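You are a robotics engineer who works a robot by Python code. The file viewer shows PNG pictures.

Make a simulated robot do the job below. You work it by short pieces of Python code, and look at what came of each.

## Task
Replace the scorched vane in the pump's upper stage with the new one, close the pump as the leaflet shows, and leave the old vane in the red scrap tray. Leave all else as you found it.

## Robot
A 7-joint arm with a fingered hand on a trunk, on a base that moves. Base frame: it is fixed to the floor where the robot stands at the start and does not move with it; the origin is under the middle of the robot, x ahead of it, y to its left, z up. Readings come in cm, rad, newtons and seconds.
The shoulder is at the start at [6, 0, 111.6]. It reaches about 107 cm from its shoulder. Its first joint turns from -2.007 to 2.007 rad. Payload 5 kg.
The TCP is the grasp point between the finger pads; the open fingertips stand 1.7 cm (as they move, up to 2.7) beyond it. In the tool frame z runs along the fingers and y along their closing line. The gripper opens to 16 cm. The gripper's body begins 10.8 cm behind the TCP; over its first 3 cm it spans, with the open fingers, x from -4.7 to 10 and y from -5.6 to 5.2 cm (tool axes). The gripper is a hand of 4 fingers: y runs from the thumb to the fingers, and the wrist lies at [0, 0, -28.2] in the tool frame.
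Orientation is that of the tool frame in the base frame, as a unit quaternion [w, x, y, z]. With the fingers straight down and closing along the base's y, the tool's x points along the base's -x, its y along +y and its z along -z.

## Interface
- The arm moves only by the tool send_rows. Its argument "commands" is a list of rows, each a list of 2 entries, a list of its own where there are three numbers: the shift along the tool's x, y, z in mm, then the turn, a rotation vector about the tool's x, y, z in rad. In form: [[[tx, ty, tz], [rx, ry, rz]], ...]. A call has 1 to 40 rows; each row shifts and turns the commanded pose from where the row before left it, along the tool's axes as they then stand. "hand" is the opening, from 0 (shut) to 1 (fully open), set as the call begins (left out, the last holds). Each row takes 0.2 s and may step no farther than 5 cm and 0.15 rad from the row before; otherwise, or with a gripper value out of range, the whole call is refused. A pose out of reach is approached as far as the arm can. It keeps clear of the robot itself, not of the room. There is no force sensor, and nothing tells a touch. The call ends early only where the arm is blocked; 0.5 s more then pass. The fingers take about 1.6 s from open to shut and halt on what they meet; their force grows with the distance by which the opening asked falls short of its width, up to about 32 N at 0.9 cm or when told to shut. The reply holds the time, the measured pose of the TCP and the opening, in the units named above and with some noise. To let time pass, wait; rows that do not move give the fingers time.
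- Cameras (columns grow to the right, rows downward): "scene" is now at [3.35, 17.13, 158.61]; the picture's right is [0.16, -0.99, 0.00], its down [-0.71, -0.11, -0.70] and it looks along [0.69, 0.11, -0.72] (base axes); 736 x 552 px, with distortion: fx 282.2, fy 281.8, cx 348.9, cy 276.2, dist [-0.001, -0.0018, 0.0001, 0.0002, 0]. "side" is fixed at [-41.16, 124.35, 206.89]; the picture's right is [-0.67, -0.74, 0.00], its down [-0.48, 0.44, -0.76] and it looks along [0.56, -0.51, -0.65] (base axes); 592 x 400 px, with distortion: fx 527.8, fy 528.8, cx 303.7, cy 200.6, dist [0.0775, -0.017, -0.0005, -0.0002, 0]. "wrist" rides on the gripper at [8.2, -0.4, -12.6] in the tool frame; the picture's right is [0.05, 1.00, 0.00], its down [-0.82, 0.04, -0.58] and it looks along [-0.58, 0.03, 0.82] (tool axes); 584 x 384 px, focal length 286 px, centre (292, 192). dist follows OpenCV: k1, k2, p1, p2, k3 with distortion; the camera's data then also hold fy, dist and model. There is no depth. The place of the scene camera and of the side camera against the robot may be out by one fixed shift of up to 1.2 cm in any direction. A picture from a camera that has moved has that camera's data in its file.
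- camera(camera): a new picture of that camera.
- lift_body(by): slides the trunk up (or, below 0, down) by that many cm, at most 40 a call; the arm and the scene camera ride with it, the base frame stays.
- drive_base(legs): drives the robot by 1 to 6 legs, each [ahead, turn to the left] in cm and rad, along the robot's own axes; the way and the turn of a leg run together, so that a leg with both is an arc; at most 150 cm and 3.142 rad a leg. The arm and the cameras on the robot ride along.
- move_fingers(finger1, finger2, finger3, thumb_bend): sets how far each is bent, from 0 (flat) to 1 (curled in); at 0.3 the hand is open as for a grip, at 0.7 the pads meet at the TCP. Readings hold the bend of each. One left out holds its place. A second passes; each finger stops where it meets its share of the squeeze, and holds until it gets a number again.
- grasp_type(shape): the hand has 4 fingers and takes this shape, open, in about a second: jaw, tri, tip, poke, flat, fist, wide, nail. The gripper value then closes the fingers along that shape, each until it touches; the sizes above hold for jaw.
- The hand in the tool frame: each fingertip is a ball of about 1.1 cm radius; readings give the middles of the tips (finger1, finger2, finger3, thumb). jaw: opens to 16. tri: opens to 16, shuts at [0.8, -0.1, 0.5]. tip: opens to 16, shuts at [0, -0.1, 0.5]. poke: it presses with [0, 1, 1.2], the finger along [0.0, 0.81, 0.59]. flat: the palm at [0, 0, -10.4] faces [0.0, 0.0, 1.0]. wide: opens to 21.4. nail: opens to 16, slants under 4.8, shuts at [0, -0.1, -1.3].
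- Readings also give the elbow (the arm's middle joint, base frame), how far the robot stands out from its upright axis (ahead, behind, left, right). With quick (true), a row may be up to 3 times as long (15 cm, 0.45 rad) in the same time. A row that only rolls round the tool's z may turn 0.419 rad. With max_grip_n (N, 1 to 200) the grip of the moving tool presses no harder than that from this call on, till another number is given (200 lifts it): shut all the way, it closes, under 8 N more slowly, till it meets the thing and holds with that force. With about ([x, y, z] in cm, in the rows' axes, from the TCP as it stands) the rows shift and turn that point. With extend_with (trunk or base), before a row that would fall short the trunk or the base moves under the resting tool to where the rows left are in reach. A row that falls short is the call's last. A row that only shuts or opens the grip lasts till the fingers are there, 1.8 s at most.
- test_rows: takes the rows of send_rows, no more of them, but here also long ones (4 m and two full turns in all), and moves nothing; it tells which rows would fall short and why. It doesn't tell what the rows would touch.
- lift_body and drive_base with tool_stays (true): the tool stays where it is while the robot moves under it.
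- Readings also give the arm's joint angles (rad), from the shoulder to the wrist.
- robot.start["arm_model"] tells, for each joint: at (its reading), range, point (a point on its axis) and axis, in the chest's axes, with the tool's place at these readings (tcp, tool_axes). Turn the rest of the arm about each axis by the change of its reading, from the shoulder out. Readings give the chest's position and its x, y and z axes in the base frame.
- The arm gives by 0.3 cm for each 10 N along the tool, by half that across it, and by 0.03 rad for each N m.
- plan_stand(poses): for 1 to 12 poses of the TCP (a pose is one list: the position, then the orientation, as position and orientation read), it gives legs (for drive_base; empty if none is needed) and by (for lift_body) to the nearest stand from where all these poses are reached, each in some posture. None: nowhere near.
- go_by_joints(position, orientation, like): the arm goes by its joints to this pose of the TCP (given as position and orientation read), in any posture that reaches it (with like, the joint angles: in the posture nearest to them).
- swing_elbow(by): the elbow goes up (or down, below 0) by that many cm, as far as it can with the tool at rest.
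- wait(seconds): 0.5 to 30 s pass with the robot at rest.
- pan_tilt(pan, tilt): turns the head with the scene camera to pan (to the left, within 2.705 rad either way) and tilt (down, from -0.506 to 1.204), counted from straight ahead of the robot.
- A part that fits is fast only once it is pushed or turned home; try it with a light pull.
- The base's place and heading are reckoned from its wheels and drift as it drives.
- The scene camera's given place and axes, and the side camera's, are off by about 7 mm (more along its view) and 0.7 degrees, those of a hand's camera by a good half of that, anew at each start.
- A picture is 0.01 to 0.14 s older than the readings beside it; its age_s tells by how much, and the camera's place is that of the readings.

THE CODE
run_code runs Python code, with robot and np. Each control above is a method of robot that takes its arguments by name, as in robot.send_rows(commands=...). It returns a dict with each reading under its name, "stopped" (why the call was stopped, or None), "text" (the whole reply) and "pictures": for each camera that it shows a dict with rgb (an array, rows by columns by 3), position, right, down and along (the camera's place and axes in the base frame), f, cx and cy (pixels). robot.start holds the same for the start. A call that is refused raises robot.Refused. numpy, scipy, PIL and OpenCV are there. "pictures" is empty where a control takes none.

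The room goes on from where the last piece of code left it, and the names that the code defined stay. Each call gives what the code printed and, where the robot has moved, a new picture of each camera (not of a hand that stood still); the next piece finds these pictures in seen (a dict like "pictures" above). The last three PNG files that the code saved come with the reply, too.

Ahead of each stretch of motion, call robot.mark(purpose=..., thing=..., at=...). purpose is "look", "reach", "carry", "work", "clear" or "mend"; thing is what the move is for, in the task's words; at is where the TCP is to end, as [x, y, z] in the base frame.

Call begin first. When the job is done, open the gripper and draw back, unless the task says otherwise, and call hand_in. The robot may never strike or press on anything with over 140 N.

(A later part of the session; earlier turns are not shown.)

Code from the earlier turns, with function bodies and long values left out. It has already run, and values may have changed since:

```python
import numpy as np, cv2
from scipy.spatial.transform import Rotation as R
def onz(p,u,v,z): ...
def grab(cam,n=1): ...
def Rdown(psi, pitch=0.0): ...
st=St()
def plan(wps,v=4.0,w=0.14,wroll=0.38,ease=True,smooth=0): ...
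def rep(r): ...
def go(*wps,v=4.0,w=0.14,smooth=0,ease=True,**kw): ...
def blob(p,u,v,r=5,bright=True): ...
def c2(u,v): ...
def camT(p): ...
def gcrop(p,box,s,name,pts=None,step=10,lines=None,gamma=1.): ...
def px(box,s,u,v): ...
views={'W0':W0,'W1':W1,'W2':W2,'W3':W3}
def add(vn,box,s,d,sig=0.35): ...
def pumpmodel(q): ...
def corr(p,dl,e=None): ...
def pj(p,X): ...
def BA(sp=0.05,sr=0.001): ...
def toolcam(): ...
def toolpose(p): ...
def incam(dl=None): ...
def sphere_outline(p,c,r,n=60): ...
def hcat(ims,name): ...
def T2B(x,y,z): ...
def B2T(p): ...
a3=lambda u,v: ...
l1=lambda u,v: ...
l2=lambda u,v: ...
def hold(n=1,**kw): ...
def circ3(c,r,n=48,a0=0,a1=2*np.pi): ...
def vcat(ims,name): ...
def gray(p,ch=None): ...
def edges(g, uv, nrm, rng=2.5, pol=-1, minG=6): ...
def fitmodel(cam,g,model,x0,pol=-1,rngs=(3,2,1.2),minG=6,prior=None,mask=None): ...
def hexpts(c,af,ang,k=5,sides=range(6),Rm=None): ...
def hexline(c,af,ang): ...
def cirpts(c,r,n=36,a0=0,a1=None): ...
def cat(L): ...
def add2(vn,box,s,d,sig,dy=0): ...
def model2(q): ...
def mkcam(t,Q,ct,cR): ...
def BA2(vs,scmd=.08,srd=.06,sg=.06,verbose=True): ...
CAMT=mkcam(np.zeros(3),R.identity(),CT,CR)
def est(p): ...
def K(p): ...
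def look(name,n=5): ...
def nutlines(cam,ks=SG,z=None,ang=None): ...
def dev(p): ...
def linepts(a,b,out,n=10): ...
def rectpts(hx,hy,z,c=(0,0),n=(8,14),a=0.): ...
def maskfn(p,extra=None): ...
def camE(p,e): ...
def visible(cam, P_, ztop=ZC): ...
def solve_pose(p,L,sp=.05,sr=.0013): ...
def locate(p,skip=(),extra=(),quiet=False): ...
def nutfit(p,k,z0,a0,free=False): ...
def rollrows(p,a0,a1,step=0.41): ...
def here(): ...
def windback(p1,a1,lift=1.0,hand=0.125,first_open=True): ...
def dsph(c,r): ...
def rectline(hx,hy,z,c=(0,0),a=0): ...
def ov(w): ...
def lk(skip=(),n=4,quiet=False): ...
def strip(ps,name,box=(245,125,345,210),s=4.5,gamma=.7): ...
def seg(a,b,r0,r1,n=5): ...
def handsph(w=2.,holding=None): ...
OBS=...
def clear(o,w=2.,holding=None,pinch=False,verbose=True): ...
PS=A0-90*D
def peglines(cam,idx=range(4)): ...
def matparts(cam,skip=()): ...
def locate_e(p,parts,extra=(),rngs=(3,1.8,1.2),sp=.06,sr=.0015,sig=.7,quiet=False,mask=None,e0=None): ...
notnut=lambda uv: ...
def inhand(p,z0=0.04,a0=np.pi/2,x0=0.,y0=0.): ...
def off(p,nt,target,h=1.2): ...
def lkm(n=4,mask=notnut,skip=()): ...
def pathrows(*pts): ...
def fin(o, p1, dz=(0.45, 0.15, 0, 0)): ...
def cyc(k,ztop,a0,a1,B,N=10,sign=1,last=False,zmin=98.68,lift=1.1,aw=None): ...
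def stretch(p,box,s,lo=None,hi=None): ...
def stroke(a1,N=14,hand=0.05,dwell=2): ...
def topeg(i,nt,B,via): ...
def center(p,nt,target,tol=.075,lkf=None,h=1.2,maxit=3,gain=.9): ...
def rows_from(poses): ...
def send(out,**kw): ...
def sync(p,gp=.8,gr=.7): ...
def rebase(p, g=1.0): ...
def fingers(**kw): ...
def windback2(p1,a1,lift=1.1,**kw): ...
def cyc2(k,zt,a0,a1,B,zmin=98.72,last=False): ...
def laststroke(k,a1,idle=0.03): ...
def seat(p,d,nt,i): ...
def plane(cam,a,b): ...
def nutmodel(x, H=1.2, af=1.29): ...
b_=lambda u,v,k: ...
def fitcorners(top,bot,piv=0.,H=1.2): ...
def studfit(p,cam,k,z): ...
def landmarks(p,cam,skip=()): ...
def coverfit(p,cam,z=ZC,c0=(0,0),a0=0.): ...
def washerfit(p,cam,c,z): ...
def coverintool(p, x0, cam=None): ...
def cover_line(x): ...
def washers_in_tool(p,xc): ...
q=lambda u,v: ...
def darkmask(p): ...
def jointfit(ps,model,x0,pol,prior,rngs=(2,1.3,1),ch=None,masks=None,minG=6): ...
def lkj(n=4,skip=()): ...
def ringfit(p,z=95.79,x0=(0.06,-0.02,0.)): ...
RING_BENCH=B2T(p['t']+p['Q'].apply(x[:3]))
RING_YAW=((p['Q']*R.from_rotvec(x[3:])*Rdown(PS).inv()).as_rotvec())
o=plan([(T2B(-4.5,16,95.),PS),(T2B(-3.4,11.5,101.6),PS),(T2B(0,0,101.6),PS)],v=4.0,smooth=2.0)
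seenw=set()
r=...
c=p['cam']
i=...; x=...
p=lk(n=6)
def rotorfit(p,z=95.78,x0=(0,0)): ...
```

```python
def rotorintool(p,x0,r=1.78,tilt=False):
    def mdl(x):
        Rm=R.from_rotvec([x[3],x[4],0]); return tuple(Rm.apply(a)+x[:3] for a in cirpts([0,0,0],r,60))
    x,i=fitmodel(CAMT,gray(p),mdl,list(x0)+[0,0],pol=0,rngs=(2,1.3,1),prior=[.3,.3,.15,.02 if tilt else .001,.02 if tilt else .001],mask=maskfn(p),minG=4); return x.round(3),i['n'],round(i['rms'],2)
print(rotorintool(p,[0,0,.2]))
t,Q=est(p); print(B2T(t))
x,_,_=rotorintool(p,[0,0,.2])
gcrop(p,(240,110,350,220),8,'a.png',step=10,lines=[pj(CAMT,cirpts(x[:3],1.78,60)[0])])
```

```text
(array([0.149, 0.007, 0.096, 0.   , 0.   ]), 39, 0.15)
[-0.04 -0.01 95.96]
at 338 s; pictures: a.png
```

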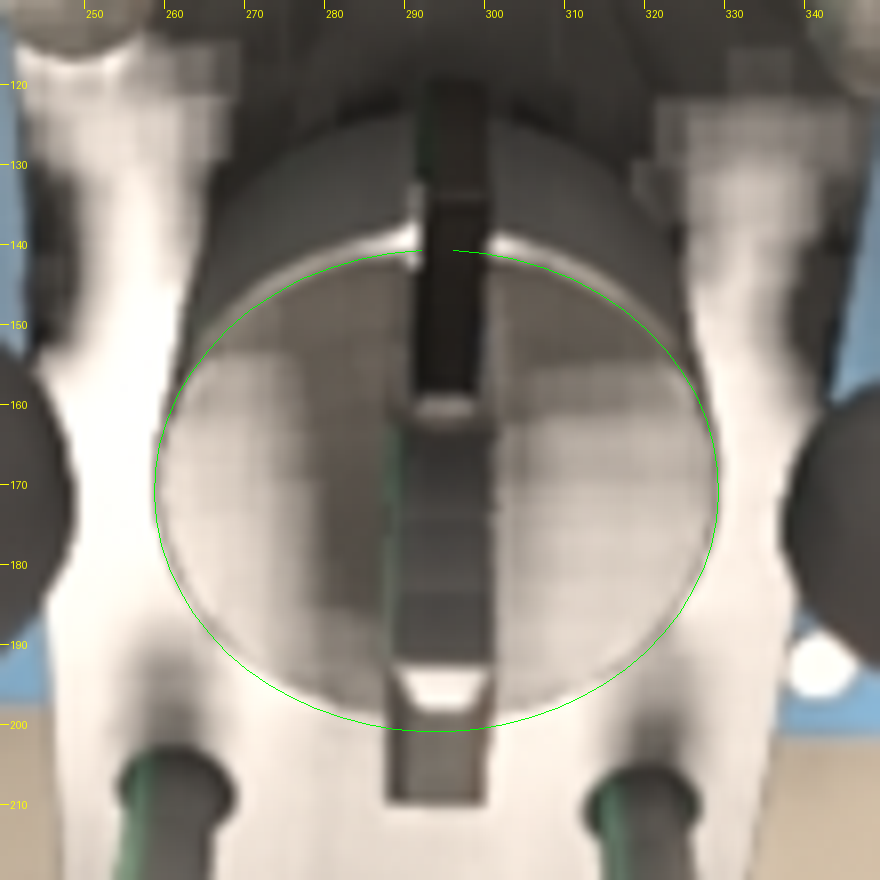

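```python
robot.mark(purpose='carry',thing='rotor of the upper stage',at=list(T2B(-6.5,-12.7,88.1)))
send(pathrows(T2B(0.08,0.04,95.68)))
hold(1,hand=0.1,max_grip_n=12)
p=lk(n=6); print(rotorintool(p,[0.1,0,.0]),st.last['fingertips'])
send(pathrows(*[T2B(0.08,0.04,z) for z in (95.9,96.3,96.8)]))
p=lk(n=6); print(rotorintool(p,[0.1,0,.0]),st.last['fingertips'])
gcrop(p,(200,80,400,260),5,'a.png',step=20,gamma=.8)
ps=grab('scene',6); gcrop(ps,(300,255,380,325),12,'b.png',step=20)
```

```text
t 338.9 pos [57.04, 30.14, 95.88] err [-0.08 -0.05  0.2 ] rot [ 0.002 -0.001 -0.004] w 4.56 stop None
t 340.0 pos [57.05, 30.14, 95.84] err [-0.07 -0.05  0.16] rot [ 0.002 -0.001 -0.004] w 3.26 stop None
W106 tool [-0.05 -0.04 95.74] dev [-0.12  -0.097  0.063] [ 2.  -0.4 -2.8]
  loc [] shift [0. 0. 0.] res None tool [-0.05 -0.04 95.74] dev [-0.12  -0.097  0.063]
(array([ 0.336, -0.046, -0.332,  0.   , -0.   ]), 32, 0.08) [[3.02, 10.78, -0.14], [-0.02, 2.57, 0.6], [-3.03, 11.41, -0.61], [0.0, -2.94, 0.4]]
t 341.1 pos [57.2, 30.19, 96.79] err [ 0.08  0.   -0.01] rot [ 0.002 -0.001 -0.004] w 3.26 stop None
W107 tool [ 0.08  0.02 96.75] dev [-0.001 -0.019 -0.047] [ 0.8 -0.7 -3.3]
  loc ['sNL', 'sFR'] shift [-0.043 -0.056  0.036] res 0.3 tool [ 0.03 -0.03 96.79] dev [-0.044 -0.075 -0.011]
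(array([ 0.298, -0.034, -0.283,  0.   , -0.   ]), 31, 0.08) [[2.99, 10.1, 0.25], [-0.02, 2.57, 0.6], [-3.07, 9.81, 0.39], [-0.02, -2.84, 0.39]]
at 341 s; pictures: scene, wrist, side, a.png, b.png
```

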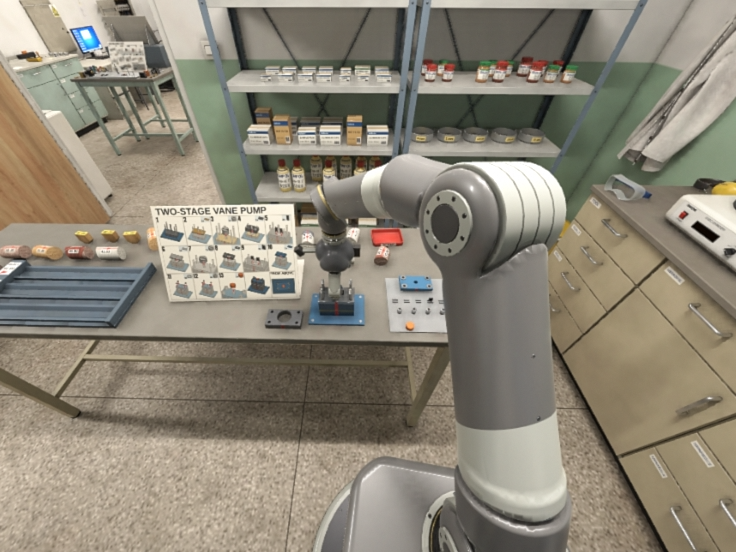

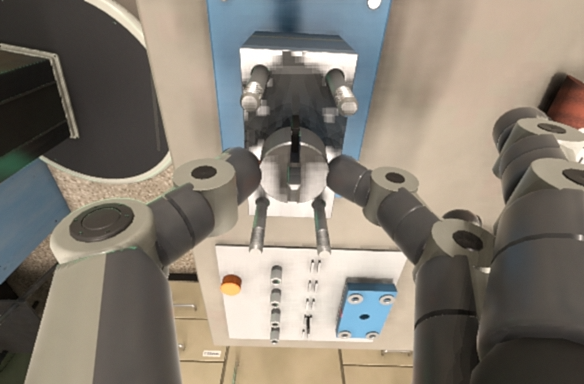

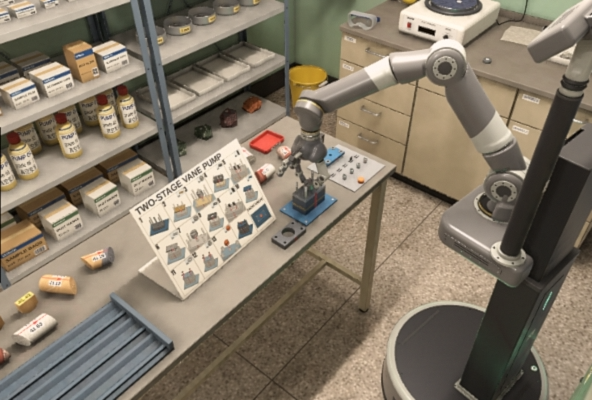

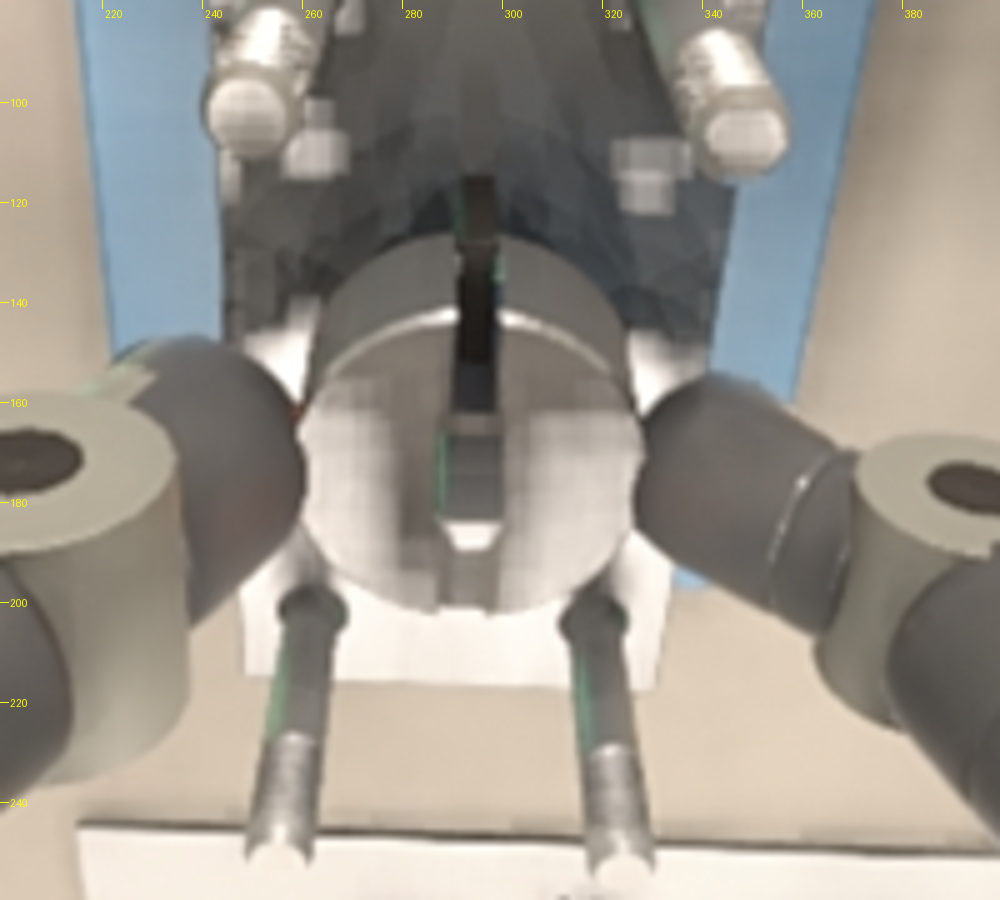

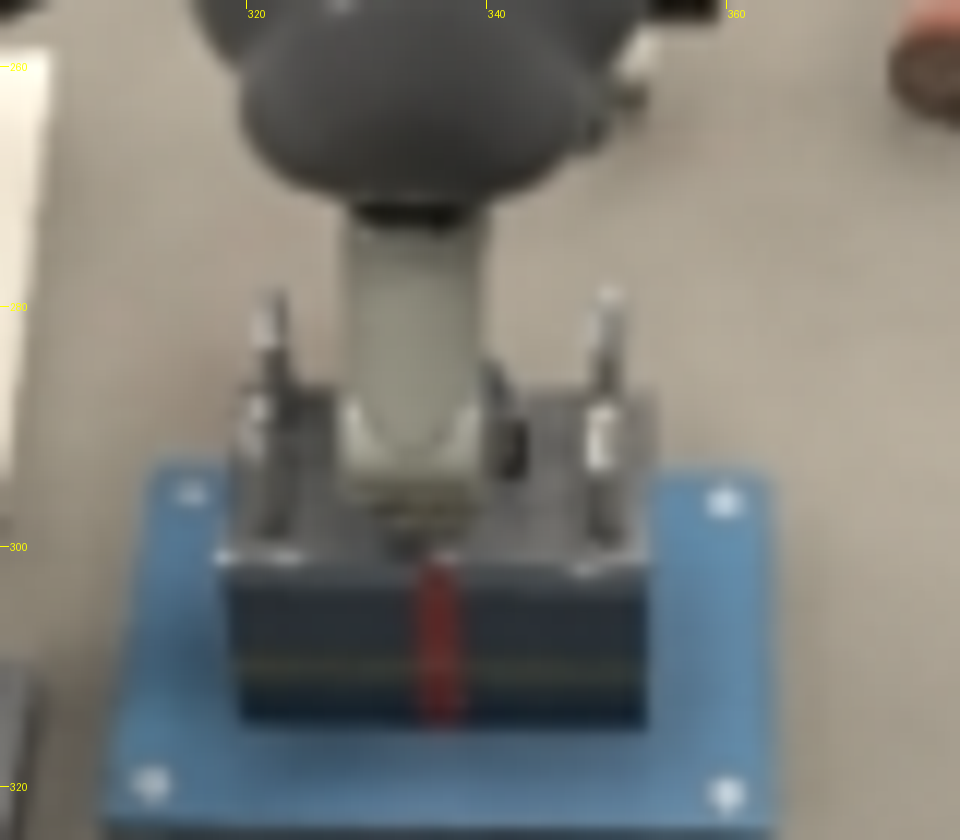

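```python
ROT=(-6.8,-12.8)
robot.mark(purpose='carry',thing='rotor of the upper stage',at=list(T2B(*ROT,88.1)))
o1=pathrows(*[T2B(0.08,0.04,z) for z in (97.1,97.5,97.9,98.4,99.1,99.9,100.7)])
p0=st.p.copy(); st.p=o1[-1][:3].copy()
o2=plan([(T2B(0.,0.,101.9),PS),(T2B(-6.0,-9.5,101.7),PS),(T2B(*ROT,98.),PS),(T2B(*ROT,89.4),PS)],v=3.0,smooth=1.5); st.p=p0
o=np.vstack([o1,o2]); print([tuple(map(float,B2T(a[:3]))) for a in o])
# idle fingertips against the pump's studs on the way
ft=np.array([[3,9.6,.4],[-3,9.6,.4],[0,2.6,.6],[0,-2.9,.4],[7.8,-.45,-12.2]])
for a in o[7:]: print([tuple(map(float,B2T(a[:3]+Rdown(a[3]).apply(f)))) for f in ft[[0,2,4]]])
```

```text
[(0.08, 0.04, 97.1), (0.08, 0.04, 97.5), (0.08, 0.04, 97.9), (0.08, 0.04, 98.4), (0.08, 0.04, 99.1), (0.08, 0.04, 99.9), (0.08, 0.04, 100.7), (-0.25, -0.4, 101.82), (-1.59, -2.52, 101.85), (-3.18, -5.04, 101.79), (-4.77, -7.55, 101.74), (-6.12, -10.0, 101.13), (-6.6, -11.96, 98.95), (-6.8, -12.8, 96.23), (-6.8, -12.8, 93.26), (-6.8, -12.8, 90.74), (-6.8, -12.8, 89.4)]
[(9.35, 2.6, 101.42), (2.35, -0.4, 101.22), (-0.7, 7.4, 114.02)]
[(8.01, 0.48, 101.45), (1.01, -2.52, 101.25), (-2.04, 5.28, 114.05)]
[(6.42, -2.04, 101.39), (-0.58, -5.04, 101.19), (-3.63, 2.76, 113.99)]
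[(4.83, -4.55, 101.34), (-2.17, -7.55, 101.14), (-5.22, 0.25, 113.94)]
[(3.48, -7.0, 100.73), (-3.52, -10.0, 100.53), (-6.57, -2.2, 113.33)]
[(3.0, -8.96, 98.55), (-4.0, -11.96, 98.35), (-7.05, -4.16, 111.15)]
[(2.8, -9.8, 95.83), (-4.2, -12.8, 95.63), (-7.25, -5.0, 108.43)]
[(2.8, -9.8, 92.86), (-4.2, -12.8, 92.66), (-7.25, -5.0, 105.46)]
[(2.8, -9.8, 90.34), (-4.2, -12.8, 90.14), (-7.25, -5.0, 102.94)]
[(2.8, -9.8, 89.0), (-4.2, -12.8, 88.8), (-7.25, -5.0, 101.6)]
at 341 s; pictures: none, as the robot has not moved
```

```python
send(o)
p=lkm(); print(rotorintool(p,[0.1,0,.0]),st.last['fingertips'])
gcrop(p,(0,0,584,384),2,'a.png',step=50)
ps=grab('scene',10); gcrop(ps,(300,250,420,345),9,'b.png',step=20)
```

```text
t 345.0 pos [52.02, 16.52, 89.63] err [-0.06  0.    0.23] rot [-0.002  0.004  0.002] w 3.26 stop None
W108 tool [ -6.86 -12.86  89.55] dev [-0.05  -0.069  0.155] [-3.1  4.   0.4]
  loc_e n 112 / 131 med 0.24 shift [-0.012  0.07  -0.023] [-0.2  0.4  0.5] tool [ -6.86 -12.79  89.53] dev [-0.062  0.     0.132]
(array([ 0.313, -0.027, -0.264,  0.   , -0.   ]), 33, 0.07) [[2.99, 9.98, 0.35], [-0.02, 2.57, 0.6], [-3.01, 9.52, 0.46], [-0.02, -2.84, 0.39]]
at 345 s; pictures: scene, wrist, side, a.png, b.png
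```

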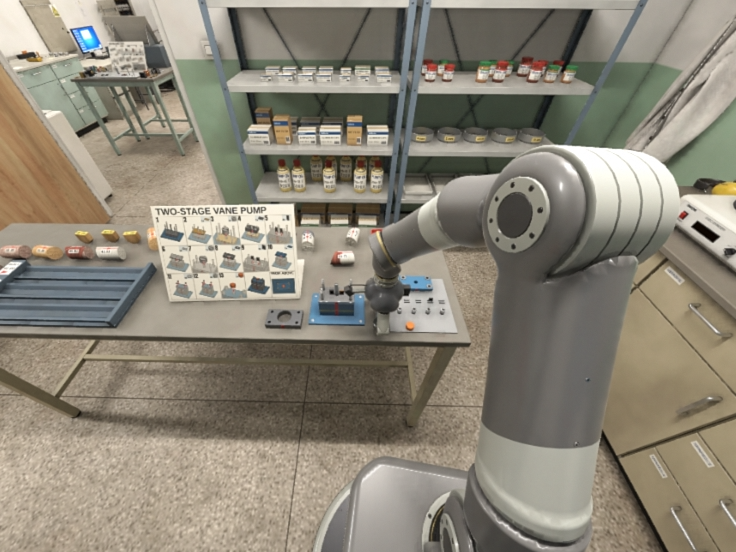

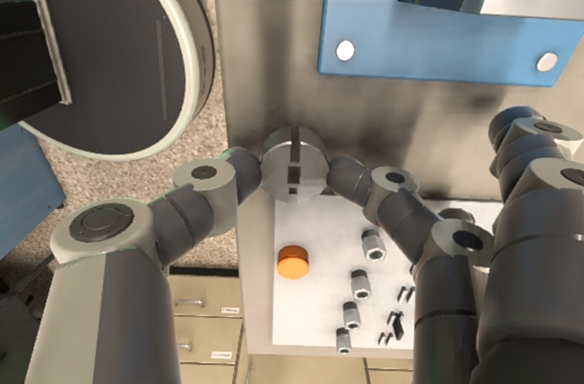

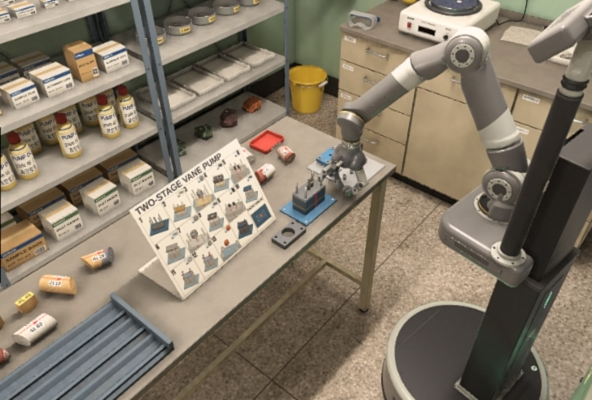

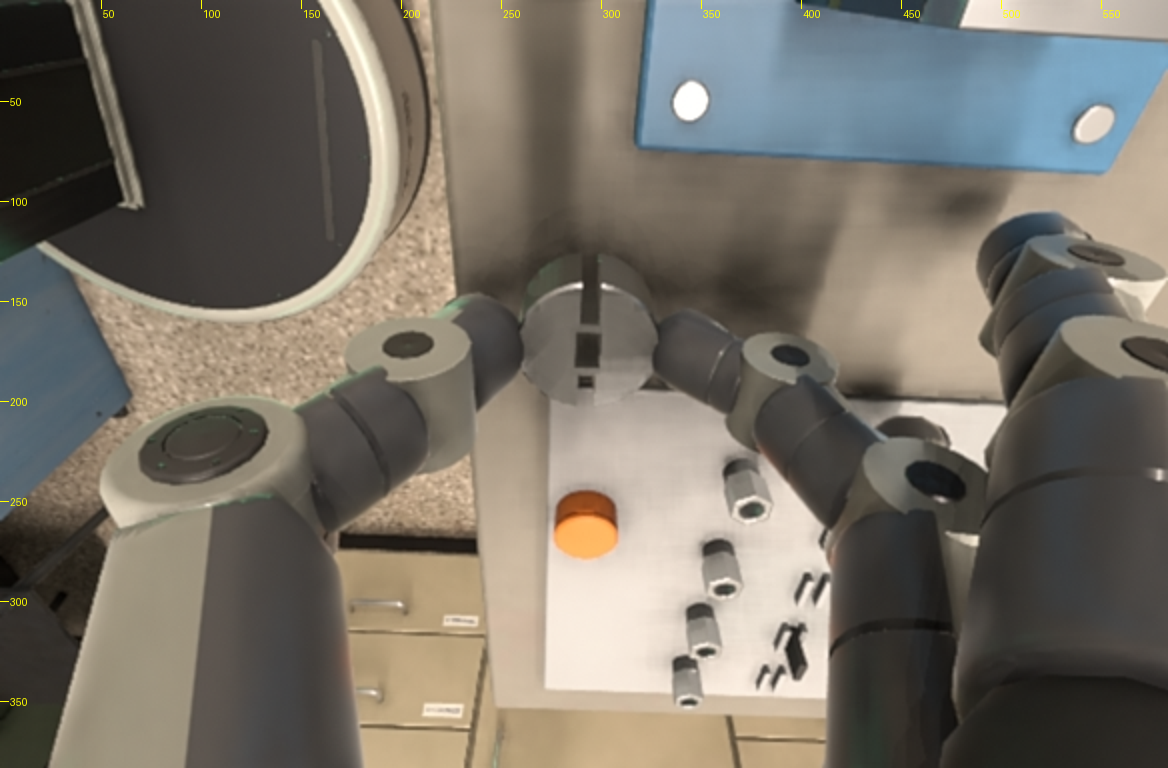

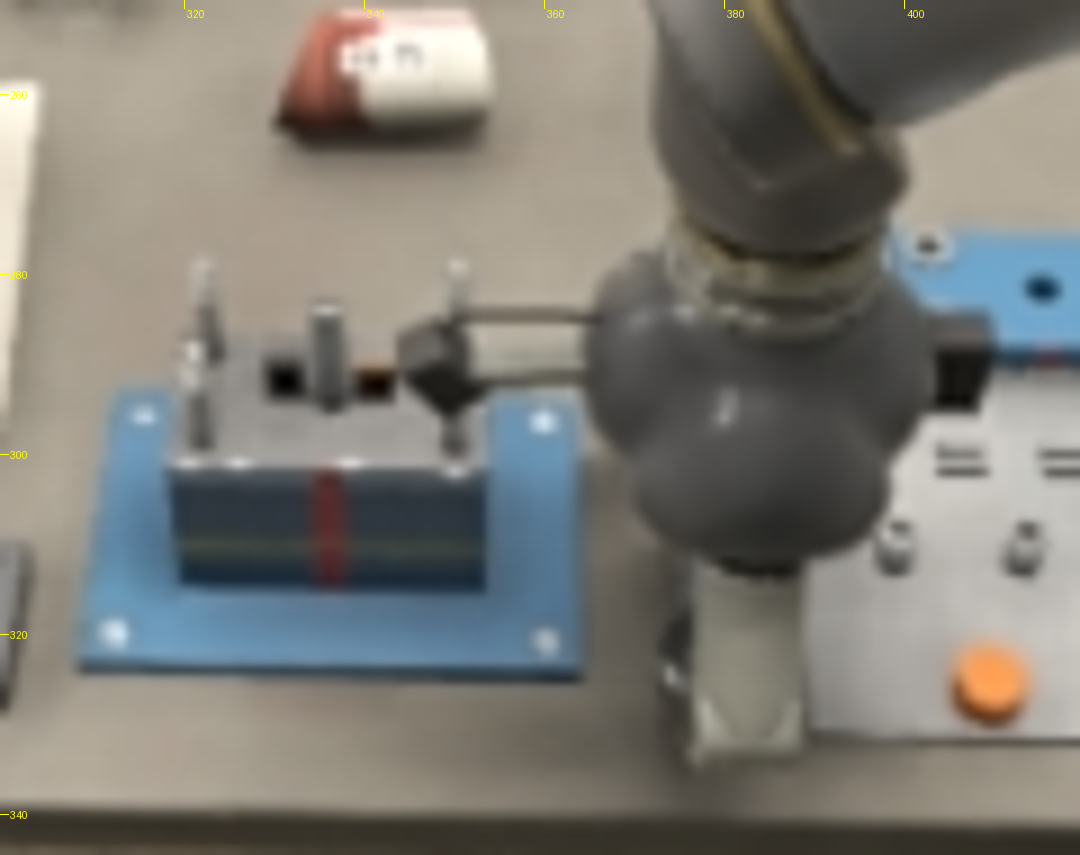

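```python
c=p['cam']; print(B2T(onz(c,548,85.5,87.05)),B2T(onz(c,322,74,87.05)),B2T(onz(c,470,199.5,86.56)))
gcrop(p,(250,115,340,210),12,'a.png',step=10,gamma=.8)
send(pathrows(*[T2B(*ROT,z) for z in (88.7,88.2,87.92)]))
p=lkm(); print(rotorintool(p,[0.1,0,.0]),st.last['fingertips'])
gcrop(p,(250,115,340,210),12,'b.png',step=10,gamma=.8)
```

```text
[ 5.51 -8.32 87.05] [-5.73 -8.38 87.05] [  5.   -15.84  86.56]
t 345.7 pos [52.01, 16.53, 88.13] err [-0.07  0.01  0.21] rot [-0.002  0.004  0.002] w 3.28 stop None
W109 tool [ -6.83 -12.79  88.1 ] dev [-0.031  0.004  0.183] [-2.5  3.   0.7]
  loc_e n 115 / 137 med 0.26 shift [-0.06   0.04  -0.012] [-0.4  0.5  0.1] tool [ -6.88 -12.74  88.09] dev [-0.091  0.044  0.171]
(array([ 0.332, -0.041, -0.33 ,  0.   , -0.   ]), 36, 0.1) [[2.99, 9.98, 0.35], [-0.02, 2.57, 0.6], [-3.01, 9.52, 0.46], [-0.02, -2.84, 0.39]]
at 346 s; pictures: scene, wrist, side, a.png, b.png
```

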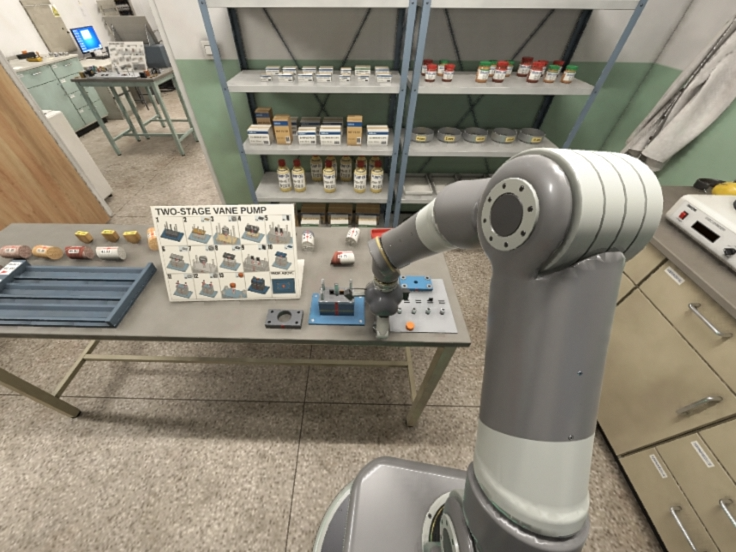

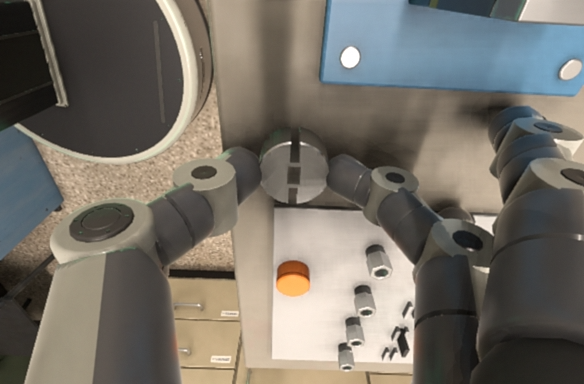

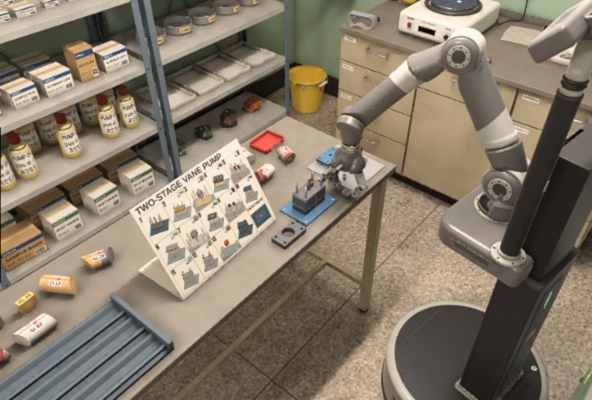

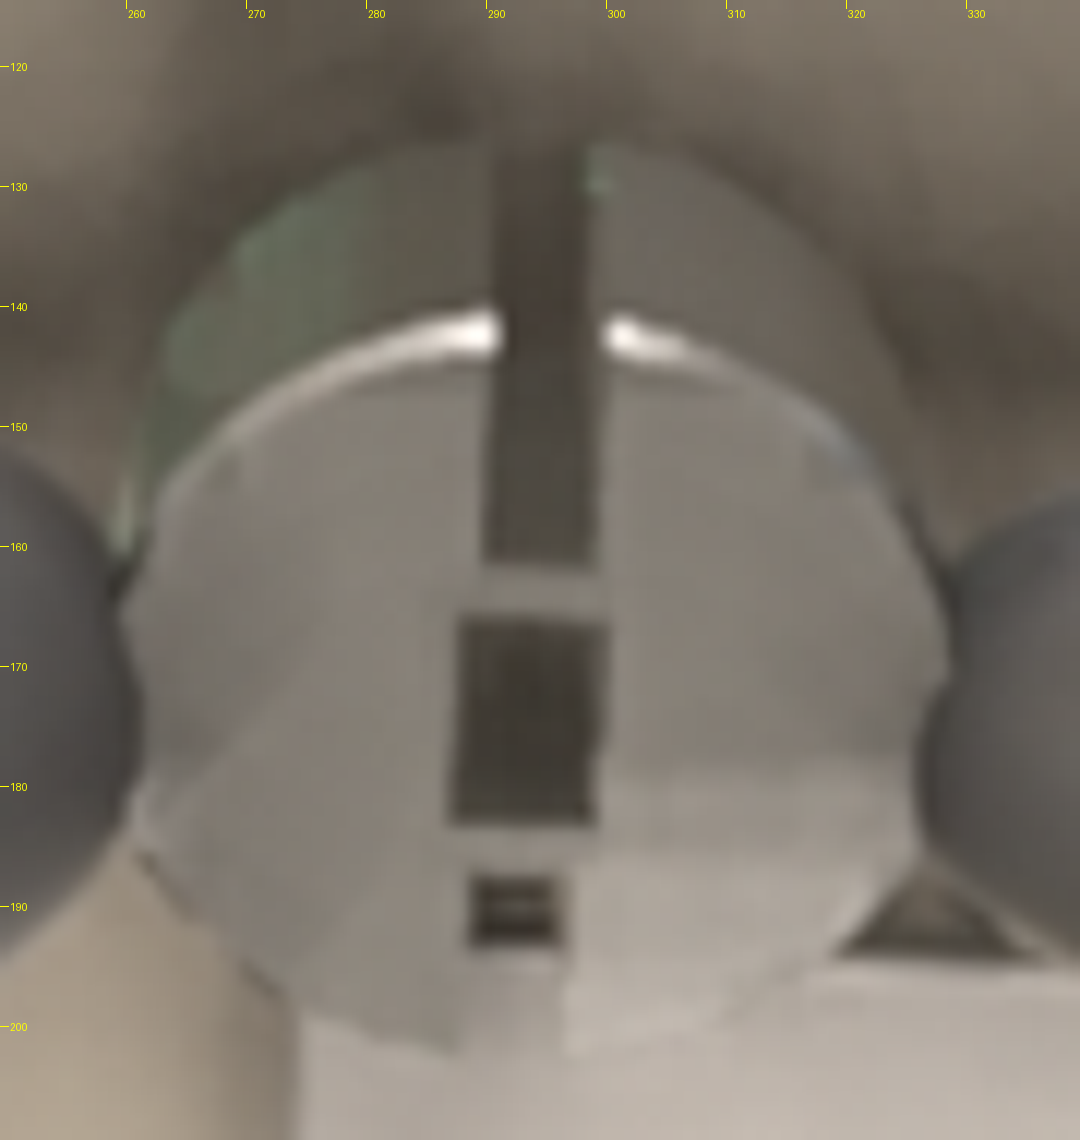

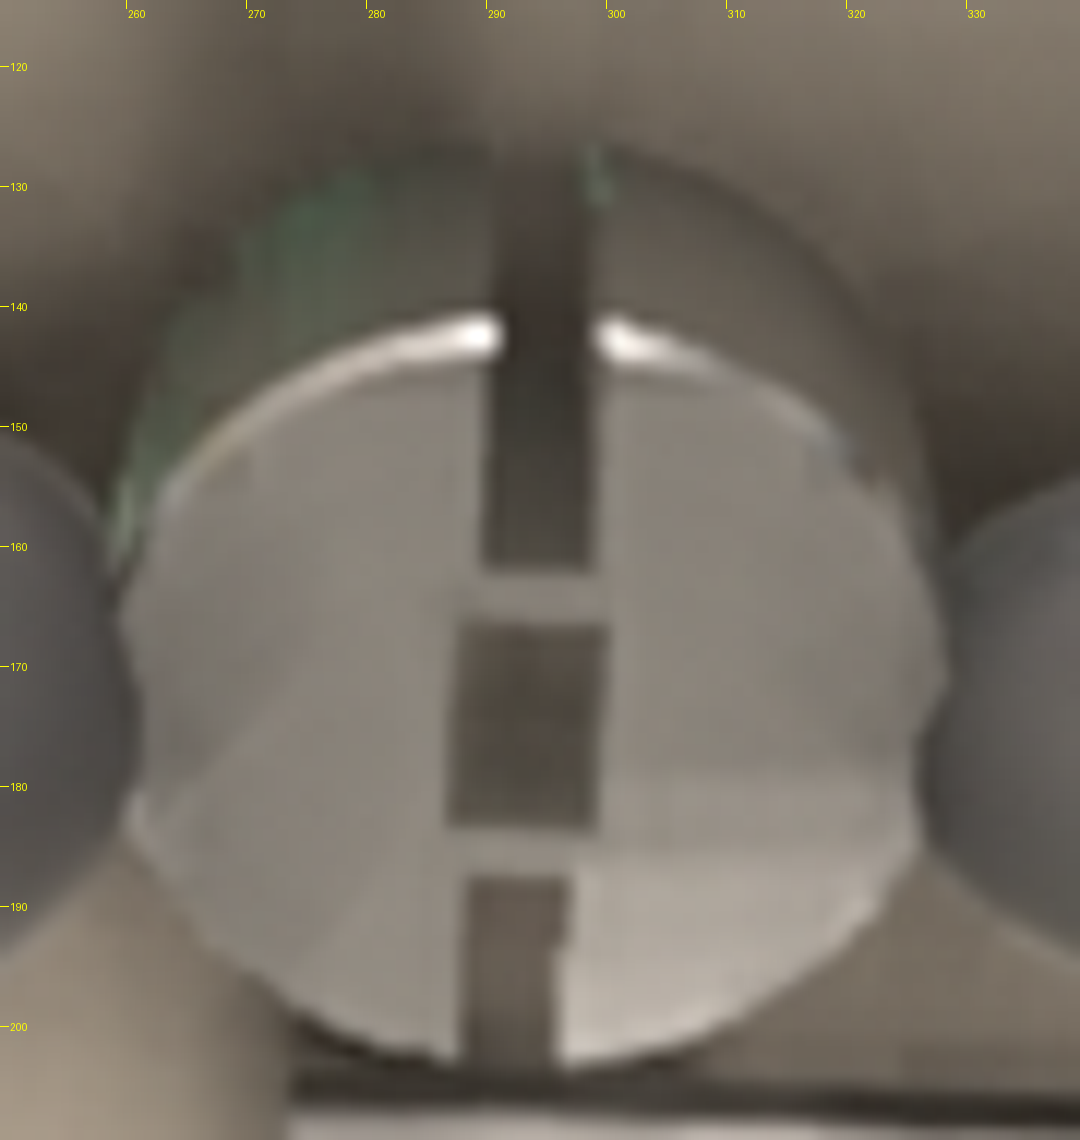

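```python
robot.mark(purpose='clear',thing='rotor of the upper stage',at=list(T2B(*ROT,92)))
hold(2,hand=0.28)
p=lkm(); print(st.last['fingertips'])
def rotormodel(c,a,z,Rm=None,w=.46,hw=(.31,.525),web=.76,r=1.74):
    # in a frame with the slot along x; z up is -1 for the tool frame
    L=[]
    for s in(-1,1):
        for t in(-1,1):
            L.append(linepts([s*web,t*w/2,0],[s*r,t*w/2,0],[0,-t,0],7))
        L.append(linepts([-hw[1],s*hw[0],0],[hw[1],s*hw[0],0],[0,-s,0],7))
        L.append(linepts([s*hw[1],-hw[0],0],[s*hw[1],hw[0],0],[-s,0,0],4))
        L.append(linepts([s*web,-w/2,0],[s*web,w/2,0],[s,0,0],3))
    return cat(L)
def rotor_in_tool(p,x0,free=False):
    def mdl(x):
        kw=dict(w=x[4],hw=(x[5],x[6]),web=x[7]) if free else {}
        Rm=R.from_rotvec([0,0,x[3]]); return tuple(Rm.apply(a)+x[:3] for a in rotormodel(0,0,0,**kw))
    x0=list(x0)+([.46,.31,.525,.76] if free else []); pr=[.2,.2,.001,.1]+([.1]*4 if free else [])
    x,i=fitmodel(CAMT,gray(p),mdl,x0,pol=-1,rngs=(2,1.3,1),prior=pr,minG=3); return x.round(3),i['n'],round(i['rms'],2)
for k in ('W108','W109','W110'): print(k,rotor_in_tool(views[k],[0.05,-.04,0.0,0],True))
gcrop(p,(230,105,360,220),8,'a.png',step=10,gamma=.8)
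```

```text
t 347.4 pos [51.97, 16.61, 88.02] err [-0.11  0.09  0.1 ] rot [-0.002  0.004  0.002] w 4.42 stop None
W110 tool [ -6.89 -12.69  88.01] dev [-0.103  0.092  0.093] [-2.9  3.2  0.8]
  loc_e n 117 / 139 med 0.24 shift [-0.004 -0.005  0.003] [-0.1  0.3  0.2] tool [ -6.89 -12.7   88.02] dev [-0.107  0.087  0.096]
[[2.99, 12.23, -1.27], [0.08, 3.29, 0.54], [-3.03, 12.38, -1.28], [0.0, -3.6, 0.37]]
W108 (array([ 0.093, -0.015,  0.   , -0.007,  0.459,  0.316,  0.518,  0.766]), 53, 0.1)
W109 (array([ 0.074, -0.026,  0.   , -0.005,  0.46 ,  0.323,  0.514,  0.755]), 56, 0.08)
W110 (array([ 0.006, -0.033, -0.   , -0.008,  0.46 ,  0.326,  0.521,  0.756]), 56, 0.09)
at 347 s; pictures: scene, wrist, side, a.png
```

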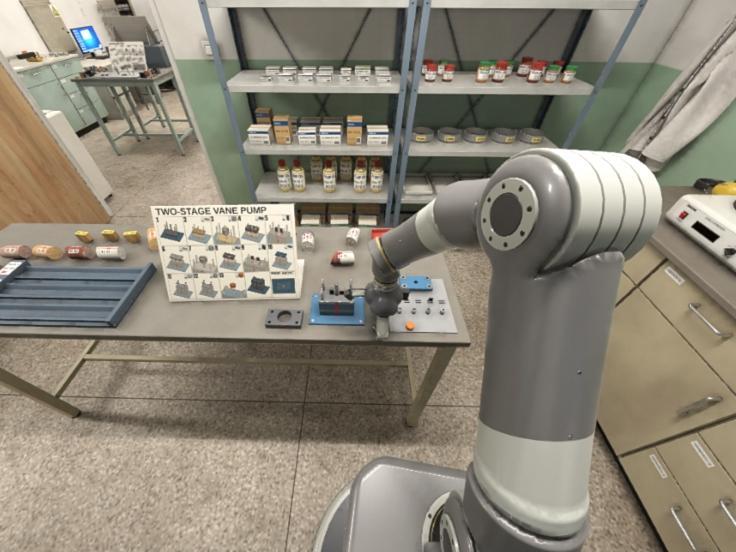

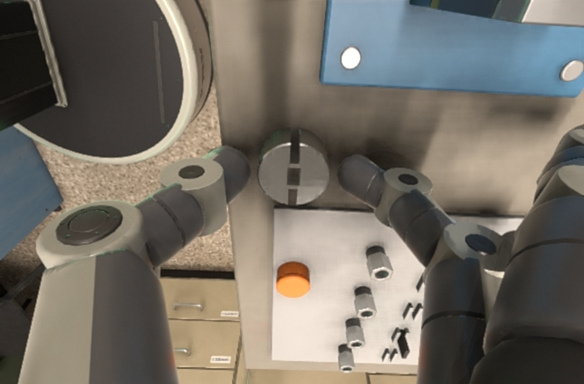

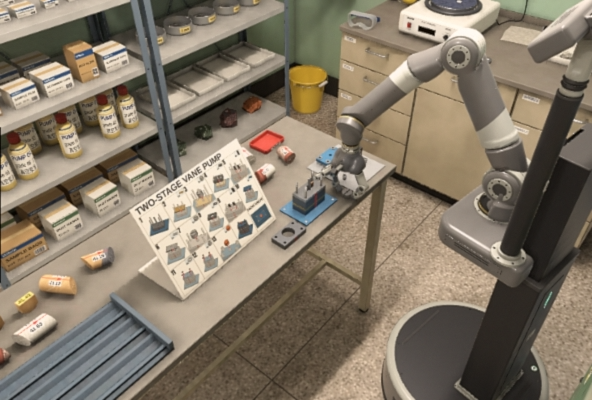

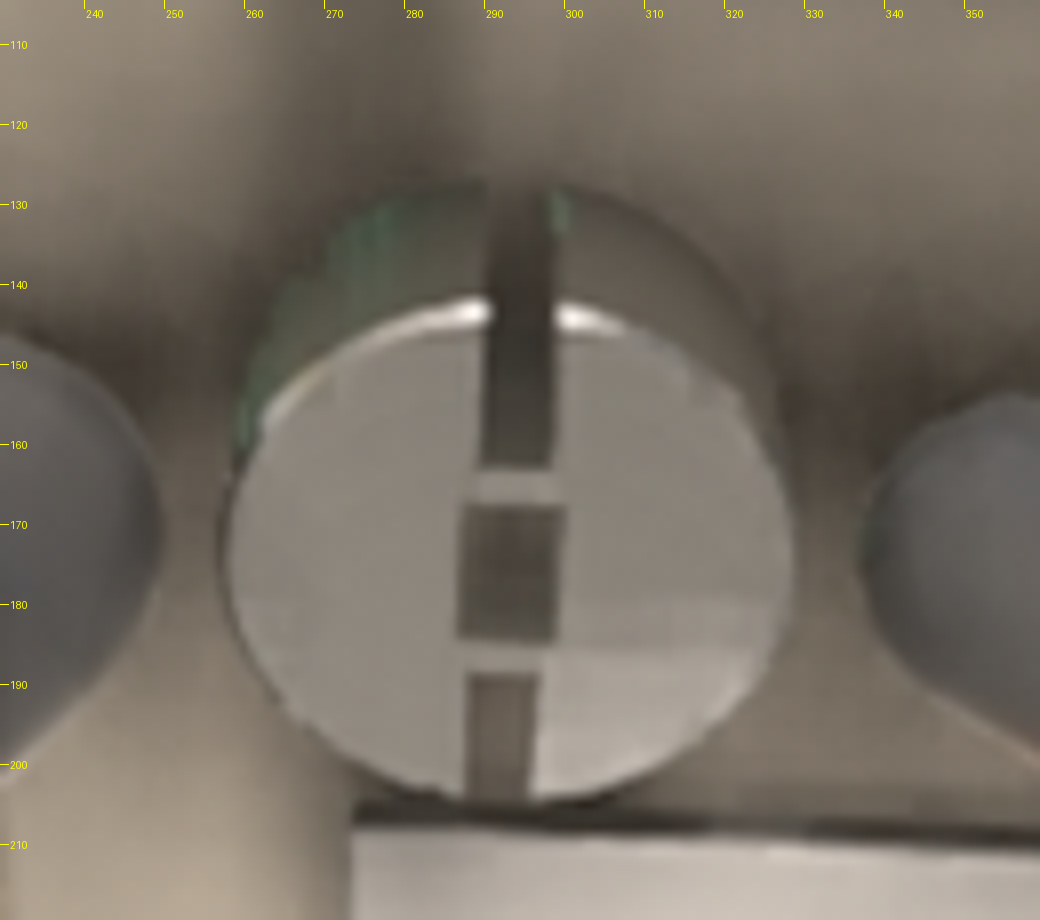

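```python
ROTOR_BENCH=B2T(p['t']+p['Q'].apply([0.006,-0.033,0])); ROTOR_VIEW=p; print(ROTOR_BENCH)
OBS['ring']=((-7.6,10.4,86),(-1.6,21.2,88.1))
robot.mark(purpose='reach',thing='scorched vane',at=list(T2B(0.03,-1.55,95.7)))
o=plan([(T2B(*ROT,93.),PS),(T2B(-4.5,-9.3,101.),PS),(T2B(0.03,-1.55,100.6),PS)],v=3.5,smooth=1.6)
print([tuple(map(float,B2T(a[:3]))) for a in o]); clear(o,4.4,pinch=True)
send(o)
p=lk(n=8)
gcrop(p,(220,20,380,210),6,'a.png',step=10)
```

```text
[ -6.93 -12.69  88.02]
[(-6.8, -12.8, 89.48), (-6.79, -12.78, 92.42), (-6.06, -11.67, 95.59), (-5.17, -10.32, 98.66), (-3.99, -8.42, 100.95), (-2.24, -5.43, 100.8), (-0.76, -2.89, 100.67), (0.03, -1.55, 100.6)]
clear {'pump': 0.3, 'base': 0.2, 'table': -0.4}
t 349.5 pos [57.28, 28.57, 100.77] err [-0.01 -0.03  0.17] rot [-0.003  0.005  0.002] w 4.46 stop None
W111 tool [ -0.02  -1.58 100.75] dev [-0.05  -0.037  0.148] [-4.   4.6  0.7]
  loc ['sNL', 'sFL', 'sNR', 'sFR'] shift [-0.019  0.031  0.014] res 0.4 tool [ -0.04  -1.55 100.76] dev [-0.069 -0.006  0.162]
at 350 s; pictures: scene, wrist, side, a.png
```

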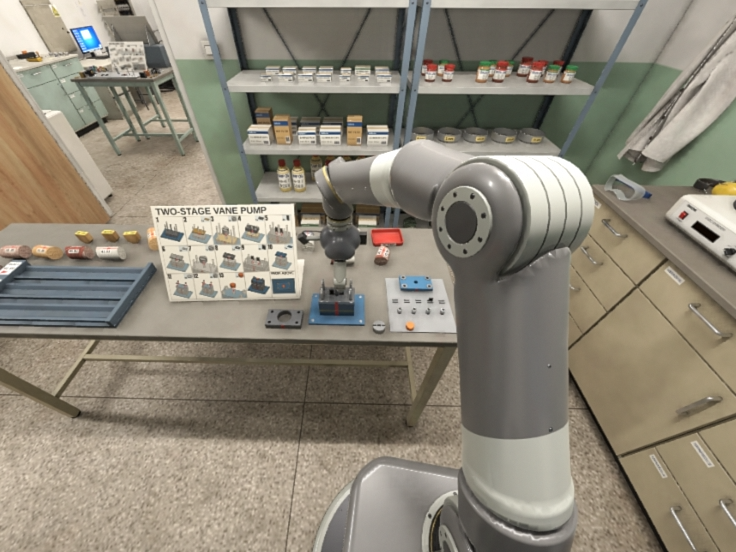

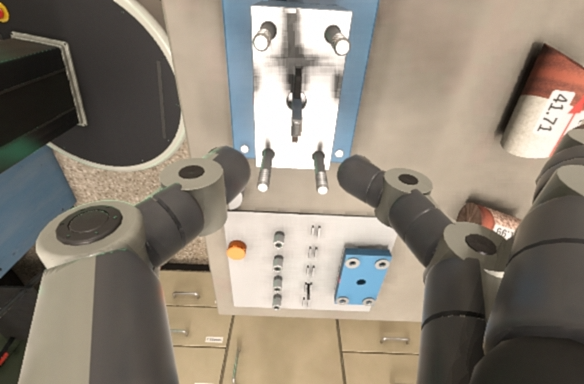

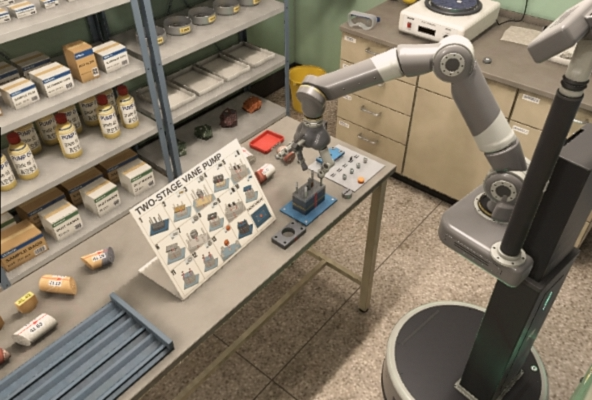

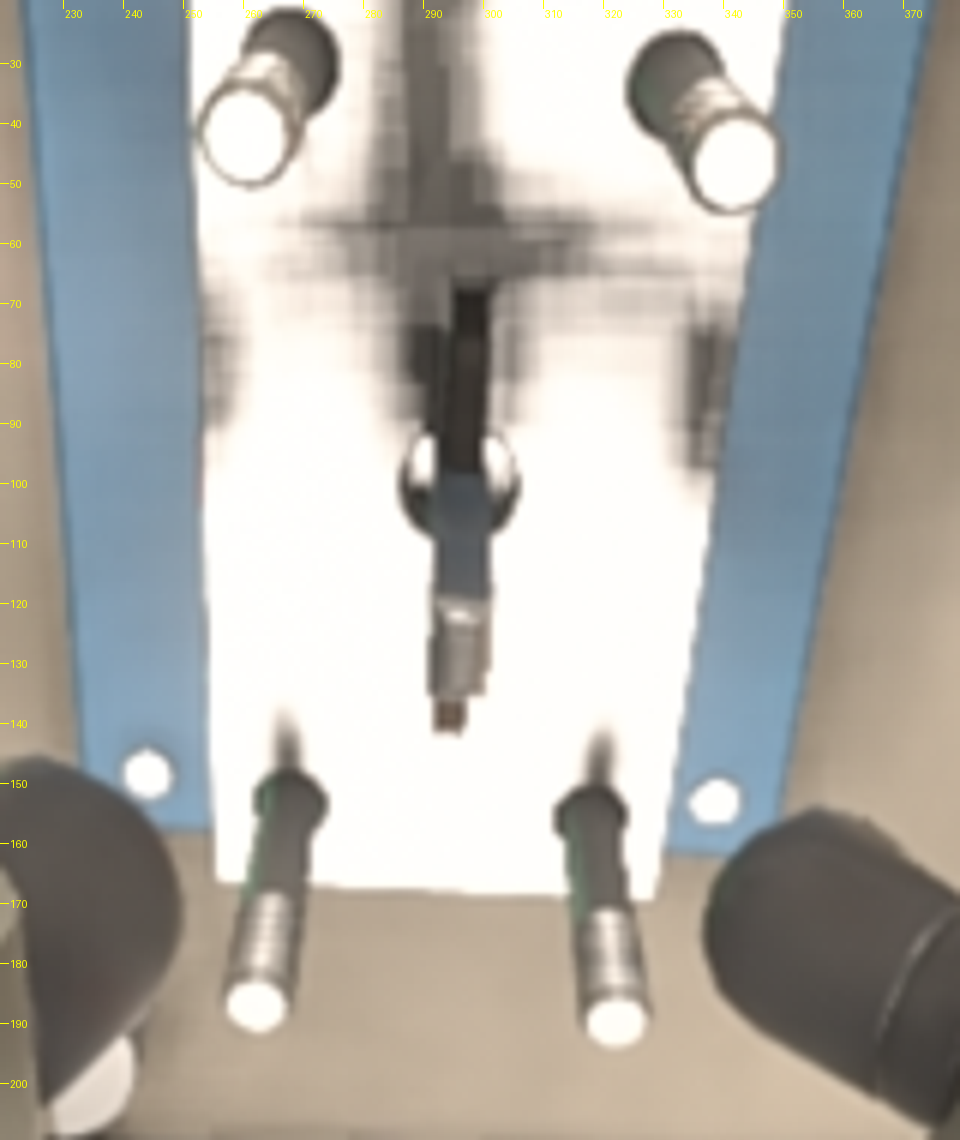

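```python
c=p['cam']
for nm,(u,v) in dict(good_in=(296,98.3),brown_out=(294.2,141.3),good_bot=(298,67.8)).items(): print(nm,B2T(onz(c,u,v,95.77)),B2T(onz(c,u,v,93.79)))
go((T2B(0.03,-1.55,96.8),PS),v=1.1,hand=0.11)
p=lk(n=6); print(st.last['fingertips'])
gcrop(p,(200,60,400,260),5,'a.png',step=20,gamma=.8)
```

```text
good_in [-0.05  0.82 95.77] [-0.    0.19 93.79]
brown_out [ 0.   -2.   95.77] [ 0.05 -2.95 93.79]
good_bot [-0.04  2.54 95.77] [ 0.01  2.11 93.79]
t 351.0 pos [57.27, 28.49, 96.94] err [-0.02 -0.11  0.14] rot [-0.002  0.004  0.002] w 1.79 stop None
W112 tool [-0.04 -1.59 96.85] dev [-0.066 -0.048  0.05 ] [-2.5  3.2  1.2]
  loc ['sNL', 'sFL', 'sNR', 'sFR'] shift [-0.038 -0.015 -0.04 ] res 0.3 tool [-0.08 -1.6  96.81] dev [-0.104 -0.062  0.01 ]
[[2.97, 12.34, -1.34], [0.03, 1.78, 0.59], [-3.03, 12.41, -1.38], [0.05, -2.13, 0.49]]
at 351 s; pictures: scene, wrist, side, a.png
```

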